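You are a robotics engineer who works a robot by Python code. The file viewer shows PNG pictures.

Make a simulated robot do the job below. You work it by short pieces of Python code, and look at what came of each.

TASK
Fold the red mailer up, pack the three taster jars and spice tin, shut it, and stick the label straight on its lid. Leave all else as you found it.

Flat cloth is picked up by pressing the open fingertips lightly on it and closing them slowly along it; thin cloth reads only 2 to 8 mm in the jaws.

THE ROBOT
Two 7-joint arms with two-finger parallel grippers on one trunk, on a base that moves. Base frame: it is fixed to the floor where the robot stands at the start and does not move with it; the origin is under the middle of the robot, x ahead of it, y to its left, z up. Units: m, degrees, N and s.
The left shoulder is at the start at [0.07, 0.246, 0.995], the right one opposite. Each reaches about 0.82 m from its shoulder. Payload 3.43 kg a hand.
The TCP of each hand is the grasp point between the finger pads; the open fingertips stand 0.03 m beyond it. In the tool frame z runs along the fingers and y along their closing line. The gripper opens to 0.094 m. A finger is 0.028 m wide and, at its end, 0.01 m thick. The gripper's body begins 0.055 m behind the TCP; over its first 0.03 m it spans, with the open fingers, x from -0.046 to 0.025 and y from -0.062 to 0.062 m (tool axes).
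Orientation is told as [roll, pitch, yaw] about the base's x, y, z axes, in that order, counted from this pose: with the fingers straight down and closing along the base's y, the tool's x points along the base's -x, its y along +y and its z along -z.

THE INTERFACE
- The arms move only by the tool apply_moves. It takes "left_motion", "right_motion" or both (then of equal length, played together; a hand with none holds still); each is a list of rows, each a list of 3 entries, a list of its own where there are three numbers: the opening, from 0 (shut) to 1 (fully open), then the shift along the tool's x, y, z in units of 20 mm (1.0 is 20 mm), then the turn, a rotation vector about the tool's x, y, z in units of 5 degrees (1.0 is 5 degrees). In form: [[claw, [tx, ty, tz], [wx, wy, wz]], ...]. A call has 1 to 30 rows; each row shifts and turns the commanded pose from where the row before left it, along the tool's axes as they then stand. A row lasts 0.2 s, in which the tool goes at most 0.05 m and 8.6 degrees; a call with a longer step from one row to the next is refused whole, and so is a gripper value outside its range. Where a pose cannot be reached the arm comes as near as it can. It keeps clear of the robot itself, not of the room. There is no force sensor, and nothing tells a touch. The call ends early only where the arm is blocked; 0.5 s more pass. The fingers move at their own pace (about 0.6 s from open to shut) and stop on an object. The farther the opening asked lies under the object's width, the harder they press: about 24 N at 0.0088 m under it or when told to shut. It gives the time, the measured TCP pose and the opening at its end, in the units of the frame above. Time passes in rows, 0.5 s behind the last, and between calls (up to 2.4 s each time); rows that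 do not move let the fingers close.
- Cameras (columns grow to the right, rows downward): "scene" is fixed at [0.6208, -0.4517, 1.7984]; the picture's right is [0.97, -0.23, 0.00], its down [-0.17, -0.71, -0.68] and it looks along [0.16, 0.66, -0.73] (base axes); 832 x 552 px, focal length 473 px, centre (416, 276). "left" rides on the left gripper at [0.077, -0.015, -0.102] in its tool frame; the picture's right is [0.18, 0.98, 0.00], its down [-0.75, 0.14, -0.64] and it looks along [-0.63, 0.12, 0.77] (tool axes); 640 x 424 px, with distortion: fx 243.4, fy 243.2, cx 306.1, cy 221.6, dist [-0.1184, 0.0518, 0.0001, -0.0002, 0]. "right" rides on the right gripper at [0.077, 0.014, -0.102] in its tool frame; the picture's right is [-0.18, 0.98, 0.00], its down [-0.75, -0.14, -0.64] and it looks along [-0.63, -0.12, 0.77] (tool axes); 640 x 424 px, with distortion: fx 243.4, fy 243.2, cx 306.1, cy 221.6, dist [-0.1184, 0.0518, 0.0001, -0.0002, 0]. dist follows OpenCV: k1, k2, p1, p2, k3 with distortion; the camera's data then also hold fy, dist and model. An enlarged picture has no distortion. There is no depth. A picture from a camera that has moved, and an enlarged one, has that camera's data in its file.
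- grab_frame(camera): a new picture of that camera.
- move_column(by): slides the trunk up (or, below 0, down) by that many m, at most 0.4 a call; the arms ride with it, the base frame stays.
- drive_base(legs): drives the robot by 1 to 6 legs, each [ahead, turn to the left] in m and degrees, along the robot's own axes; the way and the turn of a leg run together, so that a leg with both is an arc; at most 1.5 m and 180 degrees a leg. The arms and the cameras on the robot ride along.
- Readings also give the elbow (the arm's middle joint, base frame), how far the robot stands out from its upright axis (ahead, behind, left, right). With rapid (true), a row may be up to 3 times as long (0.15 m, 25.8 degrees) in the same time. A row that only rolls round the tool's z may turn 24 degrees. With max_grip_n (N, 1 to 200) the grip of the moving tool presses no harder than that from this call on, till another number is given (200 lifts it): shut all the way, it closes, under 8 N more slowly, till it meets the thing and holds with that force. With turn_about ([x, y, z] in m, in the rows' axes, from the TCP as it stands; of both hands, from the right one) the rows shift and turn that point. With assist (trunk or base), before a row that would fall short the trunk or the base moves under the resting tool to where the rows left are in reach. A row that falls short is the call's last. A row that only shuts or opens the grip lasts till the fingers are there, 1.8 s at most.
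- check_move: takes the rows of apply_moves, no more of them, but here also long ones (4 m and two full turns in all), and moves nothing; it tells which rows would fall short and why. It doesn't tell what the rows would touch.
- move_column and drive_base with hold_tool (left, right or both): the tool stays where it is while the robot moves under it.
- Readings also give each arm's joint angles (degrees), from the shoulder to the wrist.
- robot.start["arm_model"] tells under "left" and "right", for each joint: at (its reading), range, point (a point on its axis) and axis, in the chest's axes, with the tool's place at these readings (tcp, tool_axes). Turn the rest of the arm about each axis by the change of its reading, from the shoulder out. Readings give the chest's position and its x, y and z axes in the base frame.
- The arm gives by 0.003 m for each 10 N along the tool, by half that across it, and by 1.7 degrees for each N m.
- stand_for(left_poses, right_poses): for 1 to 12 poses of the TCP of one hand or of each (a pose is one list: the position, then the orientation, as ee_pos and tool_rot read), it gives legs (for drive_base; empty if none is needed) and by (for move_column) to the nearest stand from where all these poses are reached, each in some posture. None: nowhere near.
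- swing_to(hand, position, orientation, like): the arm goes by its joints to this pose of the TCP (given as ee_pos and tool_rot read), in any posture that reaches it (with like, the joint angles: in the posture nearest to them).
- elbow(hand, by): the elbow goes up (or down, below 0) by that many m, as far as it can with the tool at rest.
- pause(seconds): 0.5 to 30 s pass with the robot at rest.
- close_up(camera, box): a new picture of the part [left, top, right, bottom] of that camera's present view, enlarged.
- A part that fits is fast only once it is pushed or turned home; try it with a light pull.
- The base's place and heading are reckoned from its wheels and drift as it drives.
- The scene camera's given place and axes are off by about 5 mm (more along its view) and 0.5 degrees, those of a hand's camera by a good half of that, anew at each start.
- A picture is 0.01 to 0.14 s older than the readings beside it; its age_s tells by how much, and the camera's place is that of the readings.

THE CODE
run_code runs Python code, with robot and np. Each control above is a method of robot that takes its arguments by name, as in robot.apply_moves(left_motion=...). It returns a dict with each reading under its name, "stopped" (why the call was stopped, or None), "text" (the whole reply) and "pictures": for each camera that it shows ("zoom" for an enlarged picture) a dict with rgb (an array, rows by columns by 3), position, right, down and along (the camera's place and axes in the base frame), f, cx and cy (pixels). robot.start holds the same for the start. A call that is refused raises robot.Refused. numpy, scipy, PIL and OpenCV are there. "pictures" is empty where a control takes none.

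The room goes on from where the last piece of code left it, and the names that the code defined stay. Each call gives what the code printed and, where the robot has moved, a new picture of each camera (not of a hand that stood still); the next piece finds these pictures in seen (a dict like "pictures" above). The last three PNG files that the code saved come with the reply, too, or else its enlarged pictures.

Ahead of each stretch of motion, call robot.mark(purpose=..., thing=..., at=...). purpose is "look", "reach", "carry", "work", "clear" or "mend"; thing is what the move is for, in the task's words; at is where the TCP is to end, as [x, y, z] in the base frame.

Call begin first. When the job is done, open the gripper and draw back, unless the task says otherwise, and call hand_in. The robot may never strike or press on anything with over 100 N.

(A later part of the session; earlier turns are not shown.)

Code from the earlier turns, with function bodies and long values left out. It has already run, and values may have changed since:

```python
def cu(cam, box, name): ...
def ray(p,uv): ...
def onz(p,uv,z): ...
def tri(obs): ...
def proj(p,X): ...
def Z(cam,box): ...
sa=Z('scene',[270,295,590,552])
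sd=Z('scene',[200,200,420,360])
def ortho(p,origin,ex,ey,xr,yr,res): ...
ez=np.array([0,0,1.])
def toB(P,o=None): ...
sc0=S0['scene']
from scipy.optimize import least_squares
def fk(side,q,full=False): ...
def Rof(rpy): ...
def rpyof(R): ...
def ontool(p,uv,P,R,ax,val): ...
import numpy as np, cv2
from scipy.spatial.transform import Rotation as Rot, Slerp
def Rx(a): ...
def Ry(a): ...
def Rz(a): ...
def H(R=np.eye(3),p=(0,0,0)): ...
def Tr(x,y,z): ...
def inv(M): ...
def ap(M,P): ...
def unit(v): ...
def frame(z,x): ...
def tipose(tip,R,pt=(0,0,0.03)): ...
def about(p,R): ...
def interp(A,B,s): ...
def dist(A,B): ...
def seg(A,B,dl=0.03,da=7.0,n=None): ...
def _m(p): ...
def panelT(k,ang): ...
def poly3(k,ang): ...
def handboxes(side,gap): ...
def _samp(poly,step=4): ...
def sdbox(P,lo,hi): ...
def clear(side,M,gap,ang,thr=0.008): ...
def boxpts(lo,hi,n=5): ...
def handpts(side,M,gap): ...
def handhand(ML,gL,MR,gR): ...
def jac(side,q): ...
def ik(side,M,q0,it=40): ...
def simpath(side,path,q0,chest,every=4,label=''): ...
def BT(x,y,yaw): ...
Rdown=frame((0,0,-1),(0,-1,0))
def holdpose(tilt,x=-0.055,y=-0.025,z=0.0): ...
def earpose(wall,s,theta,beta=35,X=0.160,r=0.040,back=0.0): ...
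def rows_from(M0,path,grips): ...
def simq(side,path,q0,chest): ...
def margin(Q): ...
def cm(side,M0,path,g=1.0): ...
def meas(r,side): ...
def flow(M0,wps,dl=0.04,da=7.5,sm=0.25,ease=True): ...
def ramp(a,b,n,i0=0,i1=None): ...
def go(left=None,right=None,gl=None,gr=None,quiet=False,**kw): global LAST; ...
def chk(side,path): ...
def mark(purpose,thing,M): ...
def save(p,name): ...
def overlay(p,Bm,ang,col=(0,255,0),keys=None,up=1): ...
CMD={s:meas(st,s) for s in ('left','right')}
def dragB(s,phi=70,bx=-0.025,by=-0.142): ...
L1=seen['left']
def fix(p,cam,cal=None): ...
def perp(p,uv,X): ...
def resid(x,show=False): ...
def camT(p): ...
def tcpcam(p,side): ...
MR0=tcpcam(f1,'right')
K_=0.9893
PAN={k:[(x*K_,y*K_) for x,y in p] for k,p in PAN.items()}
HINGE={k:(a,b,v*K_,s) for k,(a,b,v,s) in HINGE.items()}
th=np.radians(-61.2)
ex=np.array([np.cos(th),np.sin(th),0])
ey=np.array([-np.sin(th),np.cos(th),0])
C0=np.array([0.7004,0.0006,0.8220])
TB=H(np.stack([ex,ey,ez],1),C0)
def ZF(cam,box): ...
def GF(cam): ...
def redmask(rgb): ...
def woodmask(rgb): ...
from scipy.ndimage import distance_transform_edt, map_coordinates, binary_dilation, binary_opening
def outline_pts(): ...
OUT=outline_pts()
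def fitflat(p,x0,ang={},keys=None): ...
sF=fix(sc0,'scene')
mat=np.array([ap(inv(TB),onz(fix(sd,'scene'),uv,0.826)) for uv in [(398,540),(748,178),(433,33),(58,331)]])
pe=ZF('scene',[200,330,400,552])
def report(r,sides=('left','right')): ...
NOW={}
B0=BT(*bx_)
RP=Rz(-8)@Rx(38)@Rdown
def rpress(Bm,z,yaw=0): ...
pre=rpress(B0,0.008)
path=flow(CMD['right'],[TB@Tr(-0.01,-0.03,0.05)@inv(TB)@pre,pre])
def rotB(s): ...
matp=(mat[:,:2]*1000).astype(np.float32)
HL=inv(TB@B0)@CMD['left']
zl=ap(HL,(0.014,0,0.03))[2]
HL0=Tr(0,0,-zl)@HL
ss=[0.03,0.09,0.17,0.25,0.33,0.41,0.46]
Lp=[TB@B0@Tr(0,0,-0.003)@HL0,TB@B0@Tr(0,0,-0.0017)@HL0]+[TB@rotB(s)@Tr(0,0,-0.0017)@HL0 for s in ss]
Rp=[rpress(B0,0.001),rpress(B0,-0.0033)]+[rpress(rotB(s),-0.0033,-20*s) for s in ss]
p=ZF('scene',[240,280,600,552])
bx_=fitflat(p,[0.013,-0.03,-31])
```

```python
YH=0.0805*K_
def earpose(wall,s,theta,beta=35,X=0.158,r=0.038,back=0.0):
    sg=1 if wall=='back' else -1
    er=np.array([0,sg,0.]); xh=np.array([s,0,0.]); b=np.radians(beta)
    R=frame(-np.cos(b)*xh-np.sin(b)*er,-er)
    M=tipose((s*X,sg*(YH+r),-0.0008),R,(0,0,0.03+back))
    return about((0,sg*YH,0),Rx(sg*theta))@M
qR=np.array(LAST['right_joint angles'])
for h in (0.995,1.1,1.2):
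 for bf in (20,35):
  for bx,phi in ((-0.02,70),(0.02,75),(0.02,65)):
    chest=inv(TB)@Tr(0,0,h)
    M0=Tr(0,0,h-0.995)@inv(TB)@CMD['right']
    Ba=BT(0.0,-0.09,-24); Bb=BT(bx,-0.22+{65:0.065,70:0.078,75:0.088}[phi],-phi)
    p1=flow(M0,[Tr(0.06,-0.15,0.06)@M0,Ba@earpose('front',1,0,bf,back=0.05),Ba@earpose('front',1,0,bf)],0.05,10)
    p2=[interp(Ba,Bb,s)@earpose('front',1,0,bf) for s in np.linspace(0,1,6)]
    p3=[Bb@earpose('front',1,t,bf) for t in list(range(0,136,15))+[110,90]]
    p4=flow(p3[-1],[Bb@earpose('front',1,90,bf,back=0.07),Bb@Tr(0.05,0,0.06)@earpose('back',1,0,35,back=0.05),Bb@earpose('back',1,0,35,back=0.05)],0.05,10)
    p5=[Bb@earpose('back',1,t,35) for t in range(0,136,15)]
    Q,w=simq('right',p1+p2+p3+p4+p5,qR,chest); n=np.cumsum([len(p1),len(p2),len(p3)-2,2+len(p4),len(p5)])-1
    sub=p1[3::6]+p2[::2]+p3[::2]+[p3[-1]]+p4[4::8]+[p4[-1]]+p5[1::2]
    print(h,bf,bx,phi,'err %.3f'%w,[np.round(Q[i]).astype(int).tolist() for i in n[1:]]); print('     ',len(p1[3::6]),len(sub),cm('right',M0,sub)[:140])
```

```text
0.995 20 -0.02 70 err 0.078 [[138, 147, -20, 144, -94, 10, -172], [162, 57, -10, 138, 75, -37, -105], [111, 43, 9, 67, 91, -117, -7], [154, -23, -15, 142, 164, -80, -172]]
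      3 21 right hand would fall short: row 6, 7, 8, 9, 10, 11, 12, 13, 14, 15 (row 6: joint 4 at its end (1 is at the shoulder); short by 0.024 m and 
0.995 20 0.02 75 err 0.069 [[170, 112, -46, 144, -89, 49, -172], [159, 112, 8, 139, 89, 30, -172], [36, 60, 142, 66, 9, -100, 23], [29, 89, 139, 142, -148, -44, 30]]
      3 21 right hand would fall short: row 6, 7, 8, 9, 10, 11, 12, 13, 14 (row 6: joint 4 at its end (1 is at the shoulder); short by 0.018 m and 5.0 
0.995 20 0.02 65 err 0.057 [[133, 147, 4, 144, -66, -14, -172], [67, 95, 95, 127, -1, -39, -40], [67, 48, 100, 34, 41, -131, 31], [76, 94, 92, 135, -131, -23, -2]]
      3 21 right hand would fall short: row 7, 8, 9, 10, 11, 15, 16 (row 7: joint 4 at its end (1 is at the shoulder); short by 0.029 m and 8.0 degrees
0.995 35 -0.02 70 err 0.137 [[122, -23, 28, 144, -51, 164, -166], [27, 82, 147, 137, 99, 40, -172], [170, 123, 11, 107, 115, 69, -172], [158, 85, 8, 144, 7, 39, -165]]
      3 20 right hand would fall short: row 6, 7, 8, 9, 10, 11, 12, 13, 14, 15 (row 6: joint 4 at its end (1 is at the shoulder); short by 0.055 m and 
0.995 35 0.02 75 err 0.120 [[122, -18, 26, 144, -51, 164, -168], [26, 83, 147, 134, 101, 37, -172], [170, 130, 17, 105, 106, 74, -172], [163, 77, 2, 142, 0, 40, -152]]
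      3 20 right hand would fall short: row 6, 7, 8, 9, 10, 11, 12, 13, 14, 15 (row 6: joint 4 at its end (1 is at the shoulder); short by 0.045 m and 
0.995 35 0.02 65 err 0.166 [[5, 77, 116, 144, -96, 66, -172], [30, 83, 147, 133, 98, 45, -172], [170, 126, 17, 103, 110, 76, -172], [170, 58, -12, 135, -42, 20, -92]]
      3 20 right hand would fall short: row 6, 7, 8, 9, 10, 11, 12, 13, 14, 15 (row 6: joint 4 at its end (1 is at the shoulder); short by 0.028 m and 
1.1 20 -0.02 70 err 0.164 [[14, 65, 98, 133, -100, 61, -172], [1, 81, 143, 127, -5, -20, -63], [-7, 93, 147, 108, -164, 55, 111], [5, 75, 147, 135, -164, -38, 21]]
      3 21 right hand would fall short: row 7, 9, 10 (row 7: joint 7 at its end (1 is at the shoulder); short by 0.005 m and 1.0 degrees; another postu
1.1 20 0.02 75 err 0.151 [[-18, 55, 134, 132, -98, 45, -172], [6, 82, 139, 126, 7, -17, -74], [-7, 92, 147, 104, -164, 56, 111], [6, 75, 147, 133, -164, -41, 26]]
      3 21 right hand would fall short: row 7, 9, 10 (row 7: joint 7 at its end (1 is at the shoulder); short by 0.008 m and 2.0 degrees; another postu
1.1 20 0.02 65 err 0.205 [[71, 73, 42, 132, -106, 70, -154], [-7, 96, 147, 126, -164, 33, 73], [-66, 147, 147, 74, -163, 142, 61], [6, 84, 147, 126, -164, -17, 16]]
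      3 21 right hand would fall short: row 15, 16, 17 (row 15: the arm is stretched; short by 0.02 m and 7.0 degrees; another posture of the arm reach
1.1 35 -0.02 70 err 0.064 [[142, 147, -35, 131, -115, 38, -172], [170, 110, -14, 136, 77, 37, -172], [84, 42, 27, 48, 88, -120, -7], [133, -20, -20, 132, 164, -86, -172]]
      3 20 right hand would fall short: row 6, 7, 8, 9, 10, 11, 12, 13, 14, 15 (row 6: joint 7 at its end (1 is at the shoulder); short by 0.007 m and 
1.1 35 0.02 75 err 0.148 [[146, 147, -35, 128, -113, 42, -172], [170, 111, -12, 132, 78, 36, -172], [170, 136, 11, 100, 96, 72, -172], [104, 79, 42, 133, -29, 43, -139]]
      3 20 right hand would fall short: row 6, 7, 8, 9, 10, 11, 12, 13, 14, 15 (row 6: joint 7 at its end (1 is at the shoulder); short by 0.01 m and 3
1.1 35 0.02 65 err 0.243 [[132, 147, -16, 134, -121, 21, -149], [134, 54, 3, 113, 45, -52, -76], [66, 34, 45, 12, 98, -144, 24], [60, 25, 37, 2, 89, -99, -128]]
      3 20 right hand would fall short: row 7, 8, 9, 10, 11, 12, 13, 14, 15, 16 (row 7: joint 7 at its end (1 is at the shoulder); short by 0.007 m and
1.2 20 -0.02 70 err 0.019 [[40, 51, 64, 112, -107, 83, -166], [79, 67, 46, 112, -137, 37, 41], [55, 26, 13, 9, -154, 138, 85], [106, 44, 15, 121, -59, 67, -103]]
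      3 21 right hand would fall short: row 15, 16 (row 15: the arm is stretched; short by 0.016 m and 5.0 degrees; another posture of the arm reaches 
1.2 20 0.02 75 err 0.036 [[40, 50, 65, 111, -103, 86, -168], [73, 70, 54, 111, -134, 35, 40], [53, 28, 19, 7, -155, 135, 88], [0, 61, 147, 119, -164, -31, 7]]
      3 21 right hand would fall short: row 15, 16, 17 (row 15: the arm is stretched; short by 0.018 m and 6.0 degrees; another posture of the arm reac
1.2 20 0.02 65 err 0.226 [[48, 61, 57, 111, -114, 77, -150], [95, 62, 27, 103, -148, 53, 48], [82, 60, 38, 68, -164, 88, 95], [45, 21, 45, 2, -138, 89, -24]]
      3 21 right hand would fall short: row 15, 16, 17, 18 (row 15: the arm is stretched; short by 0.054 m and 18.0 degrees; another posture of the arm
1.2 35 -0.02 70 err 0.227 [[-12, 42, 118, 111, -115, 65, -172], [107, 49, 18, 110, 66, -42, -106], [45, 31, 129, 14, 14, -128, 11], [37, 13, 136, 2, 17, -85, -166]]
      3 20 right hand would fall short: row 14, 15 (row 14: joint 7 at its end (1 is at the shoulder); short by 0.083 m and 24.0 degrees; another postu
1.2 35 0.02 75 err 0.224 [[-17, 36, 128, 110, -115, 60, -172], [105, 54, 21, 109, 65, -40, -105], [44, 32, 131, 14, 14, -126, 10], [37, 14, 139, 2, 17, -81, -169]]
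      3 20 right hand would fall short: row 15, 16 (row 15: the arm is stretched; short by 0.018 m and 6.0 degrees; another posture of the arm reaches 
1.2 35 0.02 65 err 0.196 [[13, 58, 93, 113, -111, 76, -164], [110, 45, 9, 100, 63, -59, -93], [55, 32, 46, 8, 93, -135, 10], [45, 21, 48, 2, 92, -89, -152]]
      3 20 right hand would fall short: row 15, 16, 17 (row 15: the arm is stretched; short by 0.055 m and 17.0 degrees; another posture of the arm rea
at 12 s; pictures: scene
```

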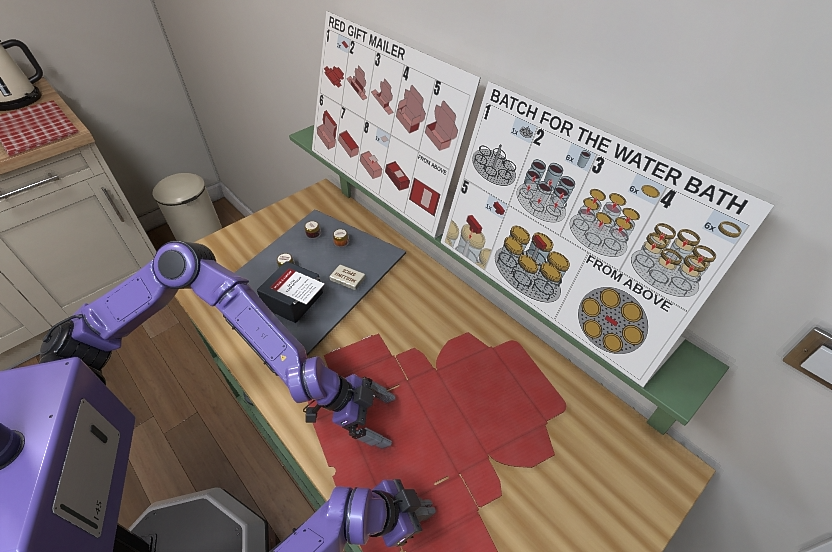

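```python
for h in (0.995,1.08):
 for bf in (25,35,45):
  for phia in (18,30):
    chest=inv(TB)@Tr(0,0,h)
    M0=Tr(0,0,h-0.995)@inv(TB)@CMD['right']
    Ba=BT(0.0,-0.095,-phia); Bb=BT(-0.03,-0.14,-72)
    p1=flow(M0,[Tr(0.06,-0.15,0.06)@M0,Ba@earpose('front',1,0,bf,back=0.05),Ba@earpose('front',1,0,bf)],0.05,10)
    p3=[Ba@earpose('front',1,t,bf) for t in list(range(0,136,15))+[110,90]]
    p4=flow(p3[-1],[Ba@earpose('front',1,90,bf,back=0.07),Bb@Tr(0.05,0,0.06)@earpose('back',1,0,35,back=0.05),Bb@earpose('back',1,0,35,back=0.05)],0.05,10)
    p5=[Bb@earpose('back',1,t,35) for t in range(0,136,15)]
    Q,w=simq('right',p1+p3+p4+p5,qR,chest); n=np.cumsum([len(p1),len(p3)-2,2+len(p4),len(p5)])-1
    sub=p1[3::6]+p3[::2]+[p3[-1]]+p4[4::8]+[p4[-1]]+p5[1::2]
    print(h,bf,phia,'err %.3f'%w,[np.round(Q[i]).astype(int).tolist() for i in n]); print('     ',len(p1[3::6]),len(sub),cm('right',M0,sub)[:140])
```

```text
0.995 25 18 err 0.091 [[170, 114, -3, 106, -9, -58, -169], [87, 20, 61, 15, 75, -164, 9], [107, 60, 33, 75, 60, -98, -8], [160, 37, 1, 144, -30, 46, -94]]
      3 18 right hand would fall short: row 18 (row 18: joint 4 at its end (1 is at the shoulder); short by 0.007 m and 6.0 degrees; the last pose is i
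0.995 25 30 err 0.232 [[4, 88, 147, 119, -164, 40, -59], [3, 114, 147, 124, -164, 57, 69], [-41, 147, 147, 101, -156, 121, 74], [25, 83, 143, 144, -146, -48, 26]]
      3 18 right hand would fall short: row 18 (row 18: joint 4 at its end (1 is at the shoulder); short by 0.007 m and 7.0 degrees; the last pose is i
0.995 35 18 err 0.327 [[116, 68, 28, 100, -157, 62, -67], [86, 10, -37, 2, -164, 164, 36], [69, 27, 2, 2, -164, 164, 84], [85, 18, 2, 2, -154, 103, 27]]
      3 18 right hand would fall short: row 8, 9, 11, 12, 13, 18 (row 8: joint 5 at its end (1 is at the shoulder); short by 0.014 m and 16.0 degrees; 
0.995 35 30 err 0.031 [[116, 84, 31, 119, -145, 38, -74], [110, -2, -30, 53, -164, 147, 31], [113, 25, -16, 75, -154, 134, 74], [156, -23, -8, 144, -51, 75, -41]]
      3 18 right hand would fall short: row 11, 12, 18 (row 11: joint 5 at its end (1 is at the shoulder); short by 0.004 m and 1.0 degrees; the last p
0.995 45 18 err 0.327 [[118, 75, 28, 109, -146, 48, -72], [88, 7, -48, 4, -164, 164, 31], [69, 27, 2, 2, -164, 164, 84], [85, 18, 2, 2, -154, 103, 27]]
      3 18 right hand would fall short: row 8, 9, 11, 12, 13, 18 (row 8: joint 5 at its end (1 is at the shoulder); short by 0.014 m and 15.0 degrees; 
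0.995 45 30 err 0.050 [[155, 108, -1, 126, -161, 16, -58], [108, -10, -44, 51, -164, 154, 22], [114, 25, -16, 75, -154, 134, 74], [156, -23, -8, 144, -51, 75, -41]]
      3 18 right hand would fall short: row 8, 12, 18 (row 8: joint 5 at its end (1 is at the shoulder); short by 0.003 m and 3.0 degrees; the last pos
1.08 25 18 err 0.035 [[96, 52, 31, 79, -161, 86, -80], [82, 10, -34, 14, -164, 164, 24], [94, 18, -22, 62, -151, 150, 58], [135, -23, -9, 139, -45, 91, -56]]
      3 18 right hand would fall short: row 8, 11, 12 (row 8: joint 5 at its end (1 is at the shoulder); short by 0.004 m and 5.0 degrees; another post
1.08 25 30 err 0.060 [[170, 99, -28, 116, -164, 39, -69], [98, 9, -16, 46, -164, 138, 36], [95, 20, -19, 62, -150, 146, 62], [135, -23, -9, 139, -45, 91, -56]]
      3 18 every row is in reach
1.08 35 18 err 0.086 [[170, 98, -26, 113, -164, 40, -66], [83, 7, -43, 12, -164, 164, 23], [96, 23, -15, 62, -151, 141, 66], [135, -23, -9, 139, -45, 91, -56]]
      3 18 right hand would fall short: row 8, 11, 12 (row 8: joint 6 at its end (1 is at the shoulder); short by 0.005 m and 4.0 degrees; another post
1.08 35 30 err 0.027 [[170, 106, -27, 115, -164, 33, -69], [93, 1, -37, 39, -164, 155, 23], [95, 21, -18, 62, -151, 144, 63], [135, -23, -9, 139, -45, 91, -56]]
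      3 18 every row is in reach
1.08 45 18 err 0.304 [[170, 105, -25, 112, -164, 34, -66], [83, 6, -52, 7, -164, 164, 22], [60, 26, 7, 2, -159, 155, 84], [57, 19, 32, 2, -137, 95, -12]]
      3 18 right hand would fall short: row 8, 11, 12 (row 8: joint 5 at its end (1 is at the shoulder); short by 0.004 m and 4.0 degrees; another post
1.08 45 30 err 0.020 [[166, 114, -22, 115, -164, 25, -69], [89, -3, -51, 31, -164, 164, 18], [95, 21, -18, 62, -151, 144, 63], [135, -23, -9, 139, -45, 91, -56]]
      3 18 every row is in reach
at 12 s; pictures: scene
```

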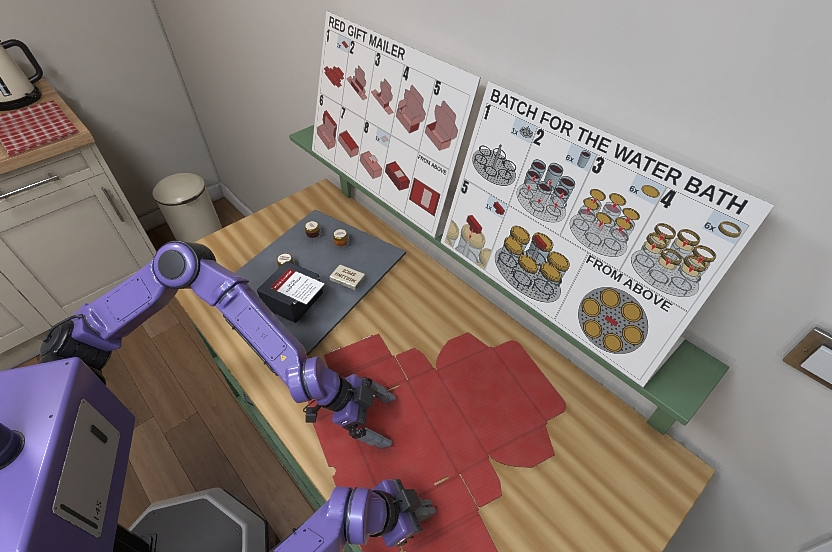

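```python
def wallpose(theta,X=0.07,r=0.040,lean=0,back=0.0):
    b=np.radians(lean)
    R=frame((-np.sin(b),np.cos(b),0),(0,0,-1))
    M=tipose((X,-(YH+r),-0.0008),R,(0,0,0.03+back))
    return about((0,-YH,0),Rx(-theta))@M
for h in (0.995,1.08):
 for lean in (0,25):
  for (bx,by,phia) in ((-0.01,-0.11,24),(-0.02,-0.13,24),(-0.01,-0.11,34)):
    chest=inv(TB)@Tr(0,0,h)
    M0=Tr(0,0,h-0.995)@inv(TB)@CMD['right']
    Ba=BT(bx,by,-phia); Bb=BT(-0.04,-0.14,-72)
    p1=flow(M0,[Tr(-0.05,-0.15,0.04)@M0,Ba@wallpose(0,lean=lean,back=0.05),Ba@wallpose(0,lean=lean)],0.05,10)
    p3=[Ba@wallpose(t,lean=lean) for t in list(range(0,131,13))+[110,90]]
    p3b=[interp(Ba,Bb,s)@wallpose(90,lean=lean) for s in (.33,.66,1)]
    p4=flow(p3b[-1],[Bb@wallpose(90,lean=lean,back=0.07),Bb@Tr(0.05,0,0.08)@earpose('back',1,0,35,back=0.05),Bb@earpose('back',1,0,35,back=0.05)],0.05,10)
    p5=[Bb@earpose('back',1,t,35) for t in range(0,131,13)]
    Q,w=simq('right',p1+p3+p3b+p4+p5,qR,chest); n=np.cumsum([len(p1),len(p3)-2,2+3,len(p4),len(p5)])-1
    sub=p1[3::6]+p3[::2]+[p3[-1]]+p3b+p4[4::8]+[p4[-1]]+p5[::2]
    print(h,lean,bx,by,phia,'err %.3f'%w,[np.round(Q[i]).astype(int).tolist() for i in n]); print('     ',len(p1[3::6]),len(sub),cm('right',M0,sub)[:140])
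```

```text
0.995 0 -0.01 -0.11 24 err 0.024 [[98, 40, 43, 138, -164, -120, 163], [107, -11, 10, 26, 74, -164, 85], [164, -23, 20, 100, 36, -67, 79], [110, 59, 29, 78, 61, -96, -11], [161, 44, 3, 144, -21, 39, -99]]
      2 22 right hand would fall short: row 8, 22 (row 8: joint 6 at its end (1 is at the shoulder); short by 0.006 m and 5.0 degrees; the last pose is
0.995 0 -0.02 -0.13 24 err 0.036 [[96, 41, 43, 141, -163, -125, 163], [107, -3, 35, 32, 53, -164, 93], [148, 3, 40, 100, -7, -70, 111], [105, 63, 38, 78, 55, -94, -9], [162, 23, -1, 144, -37, 45, -72]]
      2 22 right hand would fall short: row 2, 3, 4, 5, 22 (row 2: joint 4 at its end (1 is at the shoulder); short by 0.068 m and 26.0 degrees; the la
0.995 0 -0.01 -0.11 34 err 0.014 [[85, 33, 57, 134, -142, -145, 171], [105, -6, 26, 26, 66, -164, 99], [162, -19, 23, 100, 29, -66, 83], [109, 59, 29, 78, 61, -96, -11], [161, 42, 2, 144, -22, 39, -97]]
      2 22 right hand would fall short: row 22 (row 22: joint 4 at its end (1 is at the shoulder); short by 0.006 m and 5.0 degrees; the last pose is i
0.995 25 -0.01 -0.11 24 err 0.075 [[10, 61, 147, 137, -164, -33, 57], [92, 12, 87, 30, 26, -164, 107], [83, 40, 108, 122, -70, -101, 154], [41, 67, 126, 78, 15, -90, 13], [47, 85, 122, 144, -140, -48, 29]]
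      2 21 right hand would fall short: row 21 (row 21: joint 4 at its end (1 is at the shoulder); short by 0.006 m and 5.0 degrees; the last pose is i
0.995 25 -0.02 -0.13 24 err 0.083 [[10, 64, 147, 144, -164, -42, 65], [89, 21, 95, 47, 13, -154, 106], [80, 39, 112, 122, -70, -104, 156], [34, 64, 137, 78, 10, -91, 17], [36, 84, 134, 144, -139, -48, 27]]
      2 21 right hand would fall short: row 2, 3, 4, 5, 21 (row 2: joint 4, 5 at its end (1 is at the shoulder); short by 0.055 m and 22.0 degrees; the
0.995 25 -0.01 -0.11 34 err 0.084 [[8, 50, 147, 144, -164, -58, 63], [81, 22, 113, 51, -2, -149, 114], [70, 35, 122, 122, -70, -115, 159], [33, 64, 139, 78, 9, -92, 18], [34, 84, 135, 144, -139, -48, 27]]
      2 21 right hand would fall short: row 4, 5, 21 (row 4: joint 4 at its end (1 is at the shoulder); short by 0.02 m and 16.0 degrees; the last pose
1.08 0 -0.01 -0.11 24 err 0.305 [[87, 32, 40, 126, -164, -126, 172], [90, -9, 33, 12, 49, -164, 87], [89, -23, 90, 2, -32, -140, 123], [60, 26, 6, 2, 154, -155, 36], [62, 18, -17, 2, 138, -96, -119]]
      2 22 right hand would fall short: row 8, 9, 15, 16, 17, 18, 19, 20, 21, 22 (row 8: joint 7 at its end (1 is at the shoulder); short by 0.032 m an
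1.08 0 -0.02 -0.13 24 err 0.013 [[85, 33, 41, 129, -164, -130, 172], [95, -1, 49, 30, 24, -150, 82], [131, 10, 47, 102, -31, -65, 124], [80, 58, 55, 65, 53, -98, -12], [140, 22, 1, 140, -45, 65, -82]]
      2 22 right hand would fall short: row 8, 9, 15, 16, 17, 18, 19, 20, 21, 22 (row 8: joint 7 at its end (1 is at the shoulder); short by 0.029 m an
1.08 0 -0.01 -0.11 34 err 0.000 [[72, 30, 55, 122, -156, -140, 171], [88, -1, 70, 20, 19, -161, 101], [107, 23, 72, 102, -49, -91, 145], [61, 61, 87, 65, 35, -95, -4], [13, 78, 140, 140, -164, -44, 33]]
      2 22 every row is in reach
1.08 25 -0.01 -0.11 24 err 0.141 [[-10, 52, 147, 125, -83, 22, -73], [90, 28, 79, 62, 97, 113, -172], [84, 42, 93, 123, 47, 84, -78], [26, 61, 147, 92, 114, 65, -172], [112, 77, 38, 140, -20, 45, -142]]
      2 21 every row is in reach
1.08 25 -0.02 -0.13 24 err 0.141 [[-15, 54, 147, 128, -88, 25, -72], [90, 31, 79, 66, 97, 113, -172], [88, 43, 89, 123, 49, 81, -77], [26, 61, 147, 92, 114, 65, -172], [112, 77, 38, 140, -20, 45, -142]]
      2 21 every row is in reach
1.08 25 -0.01 -0.11 34 err 0.113 [[1, 46, 147, 129, -164, -33, 42], [70, 19, 121, 49, -18, -145, 105], [50, 33, 126, 123, -88, -114, 152], [29, 53, 142, 65, 5, -99, 14], [9, 77, 143, 140, -163, -44, 31]]
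      2 21 every row is in reach
at 12 s; pictures: scene
```

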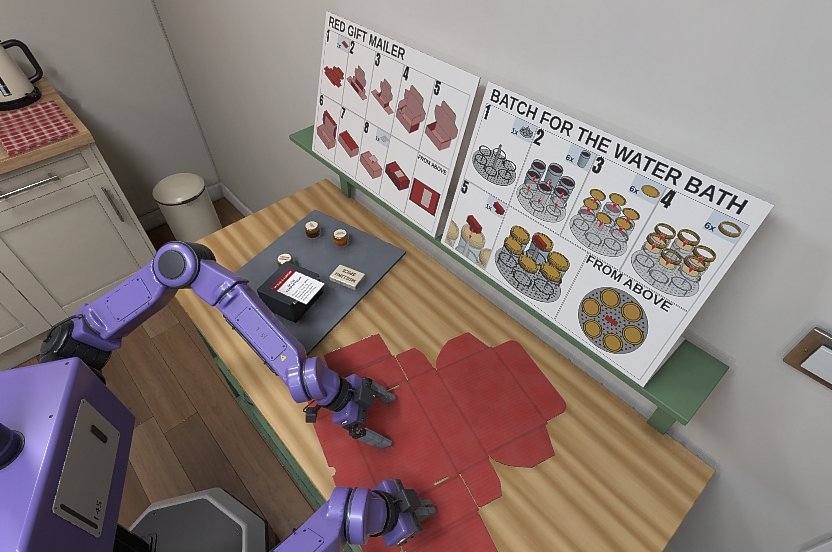

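```python
Bn=BT(*bx_); Bt=BT(0.0,-0.110,-23)
HL=Tr(0,0,-0.0015)@inv(TB@Bn)@CMD['left']; HR=Tr(0,0,-0.0005)@inv(TB@Bn)@CMD['right']
ss=[0.03,0.15,0.35,0.55,0.75,0.92,1.0]
Lp=[TB@interp(Bn,Bt,s)@HL for s in ss]; Rp=[TB@interp(Bn,Bt,s)@HR for s in ss]
print(ap(inv(TB)@Rp[-1],(0.014,0,0.03)),chk('left',Lp),chk('right',Rp))
mark('carry','red mailer',Rp[-1])
r=go(left=Lp,right=Rp)
p=ZF('scene',[240,280,600,552]); bx_=fitflat(p,[0.0,-0.10,-20]); save(overlay(p,TB@BT(*bx_),{}),'a1.png')
```

```text
[ 0.1355 -0.1905 -0.0038] every row is in reach every row is in reach
left T [ -53.5 -106.3   31.9] err(T axes) ee [-1.2  0.8  3.4] cam [-1.5  1.3  3.4] deg [ 0.3 -0.5 -0.1] gap 0.0939 q [126  16  50 102 -95 -41  86]
right T [ 133.3 -194.7   31.9] err(T axes) ee [0.1 2.2 4.1] cam [1.3 2.8 3. ] deg [ 0.8 -0.3 -0.1] gap 0.004 q [138  38  33 110 -91 -43  81]
t 14.1 chest z 0.9959 stopped None
fit [  0.0007  -0.0952 -22.4048] inliers 272 / 394
at 14 s; pictures: scene, right, left, a1.png
```

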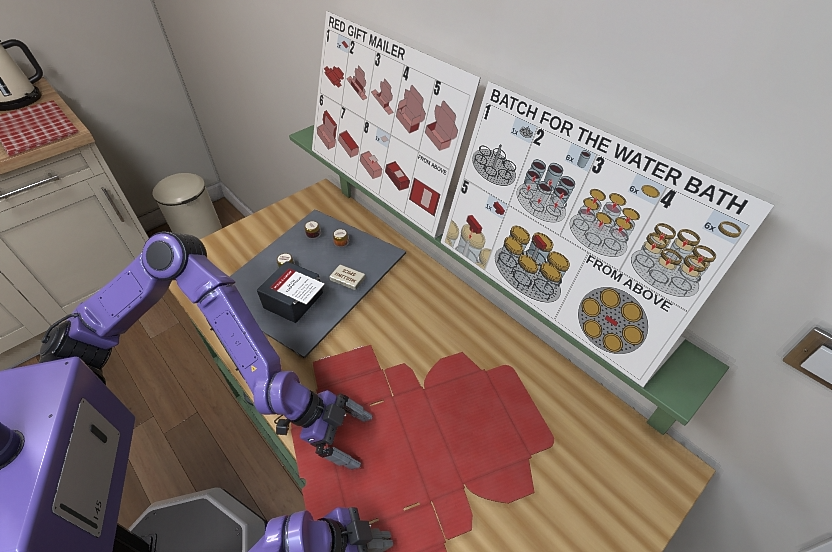

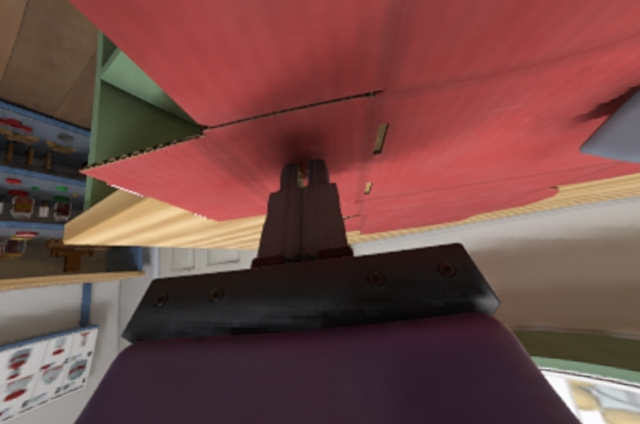

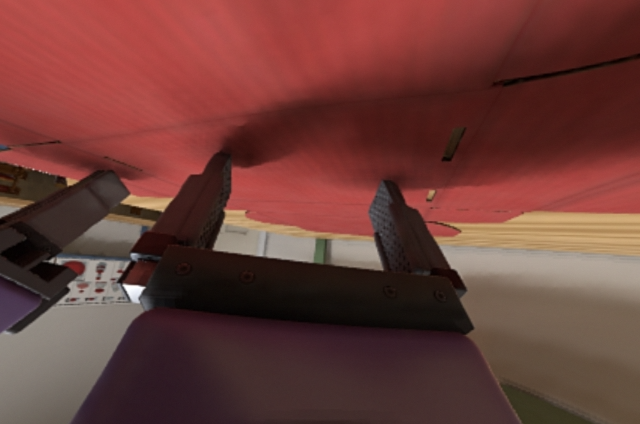

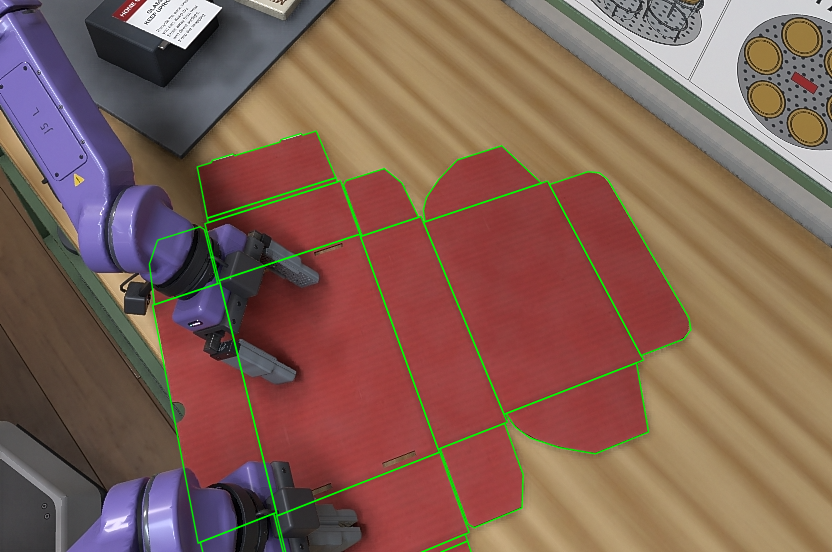

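```python
Bn=BT(*bx_)
def column(by,**kw):
    global LAST
    z0=LAST['chest position'][2]; r=robot.move_column(by=by,**kw); LAST=r
    for s in CMD:
        if kw.get('hold_tool') not in (s,'both'): CMD[s]=Tr(0,0,by)@CMD[s]
    report(r); return r
mark('clear','red mailer',Tr(0,0,0.1)@CMD['right'])
r=column(0.10)
Bb=BT(-0.04,-0.14,-72)
def foldpath(lean,X=0.08,tmax=130):
    out=[]
    for t in np.linspace(0,tmax,21)[1:]:
        s=np.clip((t-35)/(tmax-35),0,1); s=s*s*(3-2*s)
        Bm=interp(Bn,Bb,s); Bm[0,3]=Bn[0,3]+(Bb[0,3]-Bn[0,3])*s**2
        out.append((Bm,t,TB@Bm@wallpose(t,X=X,r=0.042,lean=lean)))
    return out
for lean in (20,30,40):
    pre=TB@Bn@wallpose(0,X=0.08,r=0.042,lean=lean,back=0.05)
    p1=flow(CMD['right'],[TB@Bn@Tr(0,-0.03,0.07)@wallpose(15,X=0.08,r=0.042,lean=lean,back=0.06),pre])
    fp=foldpath(lean)
    print(lean,len(p1),chk('right',p1[1::2]+[pre,TB@Bn@wallpose(0,X=0.08,r=0.042,lean=lean)]+[M for _,_,M in fp]))
    q=simpath('right',p1+[M for _,_,M in fp],r['right_joint angles'],Tr(0,0,r['chest position'][2]),every=5)
```

```text
left T [ -52.2 -107.   125.9] err(T axes) ee [ 0.1  1.1 -2.3] cam [-0.3  0.  -2.7] deg [-0.1 -0.1  0.1] gap 0.094 q [126  16  50 101 -95 -42  86]
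right T [ 133.8 -196.7  125.9] err(T axes) ee [ 1.4  0.3 -2.7] cam [ 1.3  0.6 -2.6] deg [ 0.  -0.1 -0.1] gap 0.004 q [137  39  33 110 -91 -44  81]
t 15.8 chest z 1.0941 stopped None
20 10 right hand would fall short: row 3, 4, 5, 6, 7, 8, 9, 10 (row 3: joint 4 at its end (1 is at the shoulder); short by 0.046 m and 10.0 degrees; another posture of the arm reaches the last pose; with assist the robot looks for a place from which the rows are in reach)
 0 [ 139   42   32  116 -100  -42   87] err 0.0000 elbow [ 0.24 -0.43  1.25] wrist [ 0.45 -0.22  1.09]
 4 [ 123   80   36  144 -163  -45  103] err 0.0137 elbow [ 0.14 -0.53  1.11] wrist [ 0.31 -0.26  1.01]
 5 [   9   82  147  144 -164  -39   84] err 0.0376 elbow [ 0.1  -0.53  1.04] wrist [ 0.3  -0.26  0.99]
 6 [   7   77  147  144 -164  -39   79] err 0.0612 elbow [ 0.1  -0.53  1.02] wrist [ 0.3  -0.25  0.98]
 7 [   5   73  147  144 -164  -43   74] err 0.0816 elbow [ 0.1  -0.52  0.99] wrist [ 0.29 -0.24  0.97]
 8 [  -3   60  147  118 -164    6   29] err 0.0982 elbow [ 0.09 -0.49  0.94] wrist [ 0.34 -0.29  0.85]
 10 [ -2  57 141 125 -61  28 -89] err 0.0000 elbow [ 0.09 -0.48  0.92] wrist [ 0.31 -0.24  0.85]
 15 [  40   67  120  131   18   51 -135] err 0.0000 elbow [ 0.17 -0.5   1.  ] wrist [ 0.36 -0.23  0.98]
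 20 [  58   52  118  122   36   92 -137] err 0.0000 elbow [ 0.25 -0.46  1.  ] wrist [ 0.42 -0.17  1.06]
 25 [  56   41  124  110   48  104 -117] err 0.0000 elbow [ 0.27 -0.42  0.97] wrist [ 0.47 -0.16  1.06]
 29 [  45   37  134   99   64  102 -114] err 0.0000 elbow [ 0.26 -0.4   0.94] wrist [ 0.51 -0.2   1.01]
30 10 right hand would fall short: row 3, 12, 13, 14, 15, 16, 17, 18, 19, 20, 21, 22, 23, 24, 25, 26, 27 (row 3: joint 4 at its end (1 is at the shoulder); short by 0.011 m and 2.0 degrees; another posture of the arm reaches the last pose; with assist the robot looks for a place from which the rows are in reach)
 0 [139  42  32 115 -99 -42  85] err 0.0000 elbow [ 0.24 -0.43  1.25] wrist [ 0.45 -0.23  1.09]
 5 [ 132  100   23  144 -163  -22   73] err 0.0067 elbow [ 0.06 -0.53  1.05] wrist [ 0.29 -0.3   0.99]
 6 [ 134  113   15  144 -164  -12   52] err 0.0037 elbow [ 0.01 -0.52  1.  ] wrist [ 0.27 -0.31  0.95]
 10 [ 168  132  -22  121 -158   -2   19] err 0.0000 elbow [ 0.05 -0.46  0.89] wrist [ 0.33 -0.27  0.85]
 14 [ 170  147   -7  130 -116  -56   16] err 0.0126 elbow [ 0.06 -0.4   0.85] wrist [ 0.35 -0.27  0.94]
 15 [ 170  147   -5  131 -113  -63   22] err 0.0292 elbow [ 0.06 -0.4   0.85] wrist [ 0.35 -0.27  0.95]
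 16 [ 170  147   -5  133 -112  -69   29] err 0.0444 elbow [ 0.06 -0.4   0.85] wrist [ 0.35 -0.27  0.96]
 17 [ 170  147   -4  135 -111  -74   37] err 0.0583 elbow [ 0.06 -0.4   0.85] wrist [ 0.34 -0.27  0.97]
 18 [ 170  147   -5  136 -111  -79   46] err 0.0712 elbow [ 0.06 -0.4   0.85] wrist [ 0.34 -0.27  0.98]
 19 [ 170  147   -5  138 -110  -83   55] err 0.0831 elbow [ 0.06 -0.4   0.85] wrist [ 0.33 -0.26  0.98]
 20 [ 170  147   -5  139 -109  -86   64] err 0.0940 elbow [ 0.06 -0.4   0.85] wrist [ 0.33 -0.26  0.99]
 21 [ 170  147   -6  139 -107  -89   73] err 0.1035 elbow [ 0.06 -0.4   0.85] wrist [ 0.32 -0.25  0.99]
 22 [ 170  147   -6  140 -105  -91   82] err 0.1114 elbow [ 0.06 -0.4   0.85] wrist [ 0.32 -0.25  0.99]
 23 [ 170  147   -7  140 -102  -92   90] err 0.1172 elbow [ 0.06 -0.4   0.85] wrist [ 0.32 -0.25  0.99]
 24 [170 147  -7 140 -99 -92  98] err 0.1208 elbow [ 0.06 -0.4   0.85] wrist [ 0.32 -0.25  0.98]
 25 [170 147  -7 139 -96 -91 104] err 0.1222 elbow [ 0.06 -0.4   0.85] wrist [ 0.32 -0.25  0.98]
 26 [170 147  -7 138 -93 -90 109] err 0.1219 elbow [ 0.06 -0.4   0.85] wrist [ 0.33 -0.25  0.98]
 27 [170 147  -7 136 -89 -89 113] err 0.1205 elbow [ 0.06 -0.4   0.85] wrist [ 0.33 -0.25  0.97]
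 28 [170 147  -7 134 -84 -87 115] err 0.1193 elbow [ 0.06 -0.4   0.85] wrist [ 0.34 -0.26  0.96]
 29 [170 147  -6 131 -79 -87 116] err 0.1196 elbow [ 0.06 -0.4   0.85] wrist [ 0.35 -0.27  0.95]
40 11 every row is in reach
 0 [139  42  32 115 -97 -41  83] err 0.0000 elbow [ 0.24 -0.43  1.25] wrist [ 0.46 -0.23  1.09]
 5 [ 140   95   21  138 -133  -19   49] err 0.0001 elbow [ 0.08 -0.54  1.06] wrist [ 0.33 -0.32  1.  ]
 10 [  89   71   39  117 -118   54  -26] err 0.0000 elbow [ 0.18 -0.51  1.07] wrist [ 0.32 -0.33  0.82]
 15 [109  68  40 122 -82   9   0] err 0.0001 elbow [ 0.2  -0.51  1.11] wrist [ 0.39 -0.29  0.93]
 20 [128  53  32 122 -69 -13  45] err 0.0001 elbow [ 0.23 -0.47  1.19] wrist [ 0.42 -0.25  1.01]
 25 [131  43  33 121 -46 -18  74] err 0.0000 elbow [ 0.26 -0.43  1.22] wrist [ 0.42 -0.21  1.03]
 30 [107  53  52 114 -22 -29  74] err 0.0000 elbow [ 0.26 -0.47  1.13] wrist [ 0.45 -0.23  0.98]
at 16 s; pictures: scene, right, left
```

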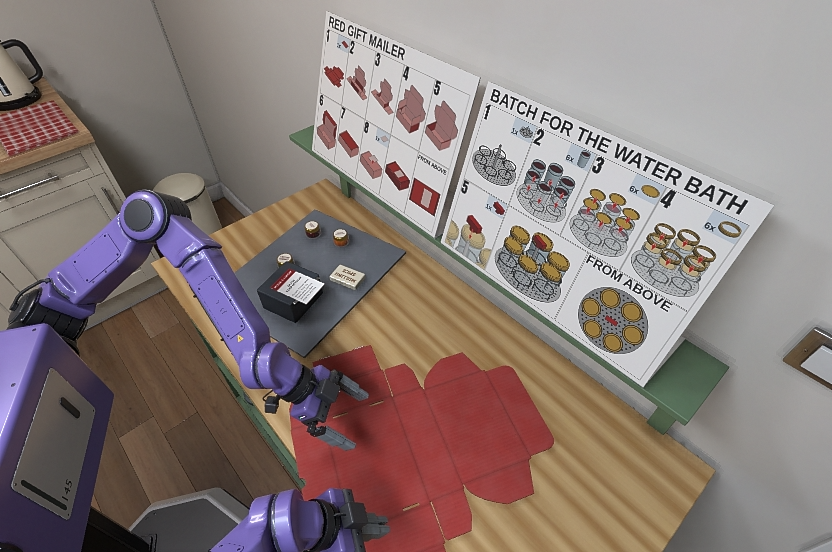

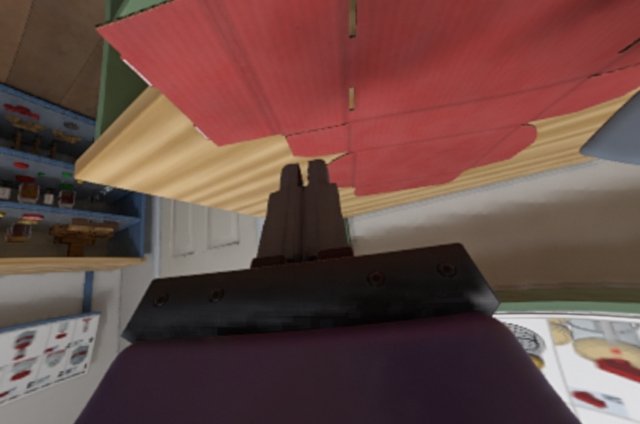

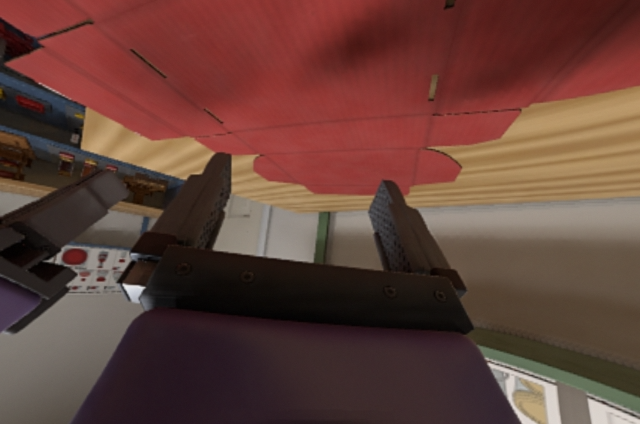

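```python
for s in CMD: CMD[s][:3,3]=0.5*(NOW[s][:3,3]+CMD[s][:3,3]); CMD[s][2,3]=NOW[s][2,3]
def wallpose(theta,X=0.08,r=0.042,lean=0,back=0.0,sg=1):
    b=np.radians(lean)
    R=frame((-np.sin(b),np.cos(b),0),(sg,0,0))
    M=tipose((X,-(YH+r),-0.0008),R,(0,0,0.03+back))
    return about((0,-YH,0),Rx(-theta))@M
def foldpath(lean,sg,X=0.08,tmax=130,n=20):
    out=[]
    for t in np.linspace(0,tmax,n+1)[1:]:
        s=np.clip((t-30)/(tmax-30),0,1); s=0.5*s+0.5*s*s*(3-2*s)
        Bm=interp(Bn,Bb,s); Bm[0,3]=Bn[0,3]+(Bb[0,3]-Bn[0,3])*s**2
        out.append((Bm,t,TB@Bm@wallpose(t,X=X,lean=lean,sg=sg)))
    return out
def tableclear(side,M,gap):
    "least distance of the hand to the table top slab; M in base frame"
    best=(9,'')
    for n,P in handpts(side,inv(TB)@M,gap).items():
        d=sdbox(P,(-0.88,-0.2207,-0.045),(0.485,0.4,-0.0017)).min()
        if d<best[0]: best=(round(d*1000,1)/1000,n)
    return best
for sg in (1,-1):
  for lean in (25,35,42):
    X=0.08 if lean<30 else 0.072
    pre=TB@Bn@wallpose(0,X=X,lean=lean,back=0.055,sg=sg)
    p1=flow(CMD['right'],[TB@Bn@Tr(0.01,-0.02,0.05)@wallpose(10,X=X,lean=lean,back=0.06,sg=sg),pre])
    fp=foldpath(lean,sg,X,n=12)
    back=[TB@Bb@wallpose(t,X=X,lean=lean,sg=sg) for t in (110,90)]
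    p4=flow(back[-1],[TB@Bb@wallpose(90,X=X,lean=lean,back=0.07,sg=sg),TB@Bb@Tr(0.05,0,0.08)@earpose('back',1,0,35,back=0.05),TB@Bb@earpose('back',1,0,35,back=0.05)])
    p5=[TB@Bb@earpose('back',1,t,35) for t in range(0,131,26)]
    sub=p1[3::5]+[pre,TB@Bn@wallpose(0,X=X,lean=lean,sg=sg)]+[M for _,_,M in fp][1::2]+back[-1:]+p4[3::6]+p5
    print(sg,lean,len(p1),len(p4),len(p1[3::5]),len(sub),chk('right',sub)[:150])
    Q,w=simq('right',p1+[M for _,_,M in fp]+back+p4+p5,r['right_joint angles'],Tr(0,0,1.094))
    n=np.cumsum([len(p1),6,6,2+len(p4),len(p5)])-1; print('   %.3f'%w,[np.round(Q[i]).astype(int).tolist() for i in n])
    print('   ',min(tableclear('right',M,0.002) for _,_,M in fp),tableclear('right',TB@Bn@wallpose(0,X=X,lean=lean,sg=sg),0.04),[c_ for t in (0,130) for c_ in clear('right',wallpose(t,X=X,lean=lean,sg=sg),0.002,{'front':t}) if c_[1]!='front'])
```

```text
1 25 18 17 3 21 every row is in reach
   0.145 [[-15, 66, 146, 126, -106, 31, -138], [139, 34, 27, 127, 62, 22, -172], [83, 54, 85, 114, 92, 55, -172], [21, 65, 147, 97, 120, 57, -172], [101, 78, 47, 138, -22, 45, -143]]
    (np.float64(0.0175), 'tip+') (np.float64(0.016800000000000002), 'tip+') []
1 35 18 17 3 21 every row is in reach
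   0.145 [[-5, 71, 139, 121, -128, 30, -110], [137, 39, 25, 126, 52, 10, -162], [134, 8, 9, 109, 77, -52, -73], [21, 65, 147, 97, 120, 57, -172], [101, 78, 47, 138, -22, 45, -143]]
    (np.float64(0.0121), 'tip+') (np.float64(0.0114), 'tip+') []
1 42 19 17 4 22 every row is in reach
   0.044 [[-1, 72, 139, 116, -150, 31, -86], [111, 63, 52, 125, -96, -25, -18], [94, 57, 66, 113, -37, -31, -3], [83, 54, 46, 62, 61, -101, -14], [133, 51, 10, 138, -38, 54, -108]]
    (np.float64(0.0104), 'tip+') (np.float64(0.009699999999999999), 'tip+') [('fin+', 'feR', np.float64(2.9)), ('fin-', 'feR', np.float64(2.2)), ('fin+', 'feR', np.float64(2.9)), ('fin-', 'feR', np.float64(2.2))]
-1 25 15 21 3 21 every row is in reach
   0.162 [[148, 138, -10, 126, -164, 9, 97], [170, 147, -9, 141, -119, -86, 154], [170, 98, -9, 130, -41, -52, 172], [170, 133, 4, 90, -21, -83, 20], [161, 144, -5, 138, -143, -54, -20]]
    (np.float64(0.0175), 'tip-') (np.float64(0.016800000000000002), 'tip-') []
-1 35 15 21 3 21 every row is in reach
   0.139 [[157, 123, -17, 121, -164, 19, 104], [170, 147, -7, 138, -111, -79, 147], [170, 120, -14, 127, -60, -50, 172], [170, 135, 5, 89, -24, -84, 22], [161, 144, -5, 138, -143, -54, -20]]
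    (np.float64(0.0121), 'tip-') (np.float64(0.0114), 'tip-') []
-1 42 15 20 3 21 right hand would fall short: row 13 (row 13: joint 4 at its end (1 is at the shoulder); short by 0.007 m and 1.0 degrees; another posture of the arm r
   0.117 [[156, 137, -5, 116, -33, -32, -7], [170, 147, -5, 135, -104, -75, 141], [170, 129, -14, 125, -66, -50, 172], [170, 129, 0, 90, -17, -81, 17], [161, 144, -5, 138, -143, -54, -20]]
    (np.float64(0.0104), 'tip-') (np.float64(0.009699999999999999), 'tip-') [('fin+', 'feR', np.float64(2.2)), ('fin-', 'feR', np.float64(2.9)), ('body', 'feR', np.float64(6.3)), ('fin+', 'feR', np.float64(2.2)), ('fin-', 'feR', np.float64(2.9)), ('body', 'feR', np.float64(6.3))]
at 16 s; pictures: scene
```

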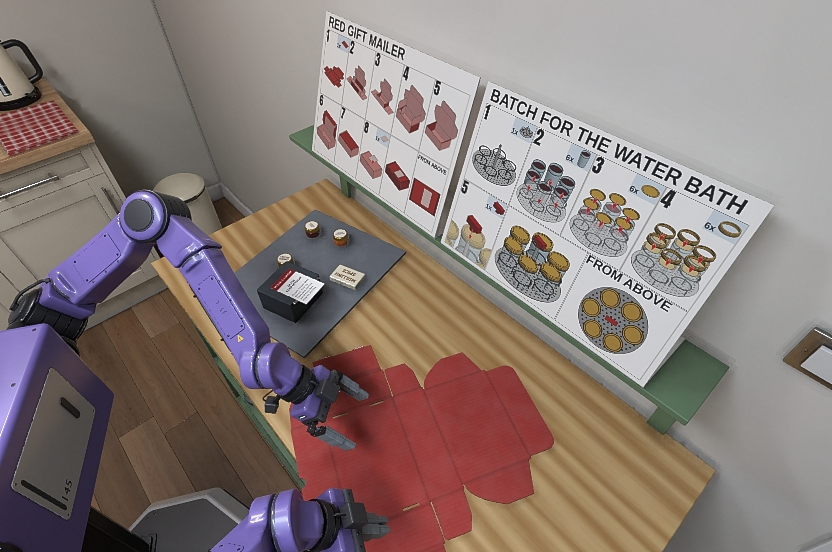

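```python
def pathclear(side,path,gaps,Bm,ang,thr=0.008):
    if np.isscalar(gaps): gaps=[gaps]*len(path)
    for i,(M,g) in enumerate(zip(path,gaps)):
        c_=clear(side,inv(TB@Bm)@M,g*0.094,ang,thr); t=tableclear(side,M,g*0.094)
        if c_ or t[0]<thr: print('  row',i,[(a,b,float(d)) for a,b,d in c_],'table',float(t[0]),t[1])
WP=dict(X=0.07,lean=38,sg=1)
pre=TB@Bn@wallpose(0,back=0.052,**WP)
p1=flow(CMD['right'],[TB@Bn@Tr(0.0,-0.01,0.055)@wallpose(12,back=0.06,**WP),pre])
g1=ramp(0.05,0.4,len(p1),4,10)
pathclear('right',p1,g1,Bn,{},0.012)
Lw=TB@tipose((-0.25,-0.13,0.17),Rz(-72)@Rx(12)@Rdown)
pl=flow(CMD['left'],[Lw],dl=0.03,da=5)
print(len(p1),len(pl),chk('left',pl),chk('right',p1+[TB@Bn@wallpose(0,**WP)]+[M for _,_,M in foldpath(38,1,0.07,n=10)]))
print(min(handhand(pl[min(i,len(pl)-1)],0.094,p1[i],0.04)[0] for i in range(len(p1))))
mark('reach','red mailer front wall',TB@Bn@wallpose(0,**WP))
r=go(left=pl,right=p1,gr=g1)
save(overlay(GF('right'),TB@Bn,{},up=2),'a1.png')
```

```text
row 16 [('tip+', 'front', 6.4), ('tip+', 'feR', 9.9)] table 0.06459999999999999 tip+
18 9 every row is in reach every row is in reach
0.1037
left T [-255.6 -132.   201.7] err(T axes) ee [-0.3 -0.4  2.6] cam [0.8 0.1 2.3] deg [0.  0.1 0.1] gap 0.094 q [142  47  52 116 -38 -81  35]
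right T [  75.8 -276.1  100.2] err(T axes) ee [ 34.5  36.6 101.1] cam [ 34.7  37.7 100.9] deg [-22.2  37.6 -26.6] gap 0.038 q [  13   76  146  138 -164  -40   26]
t 20.9 chest z 1.0944 stopped None
at 21 s; pictures: scene, right, left, a1.png
```

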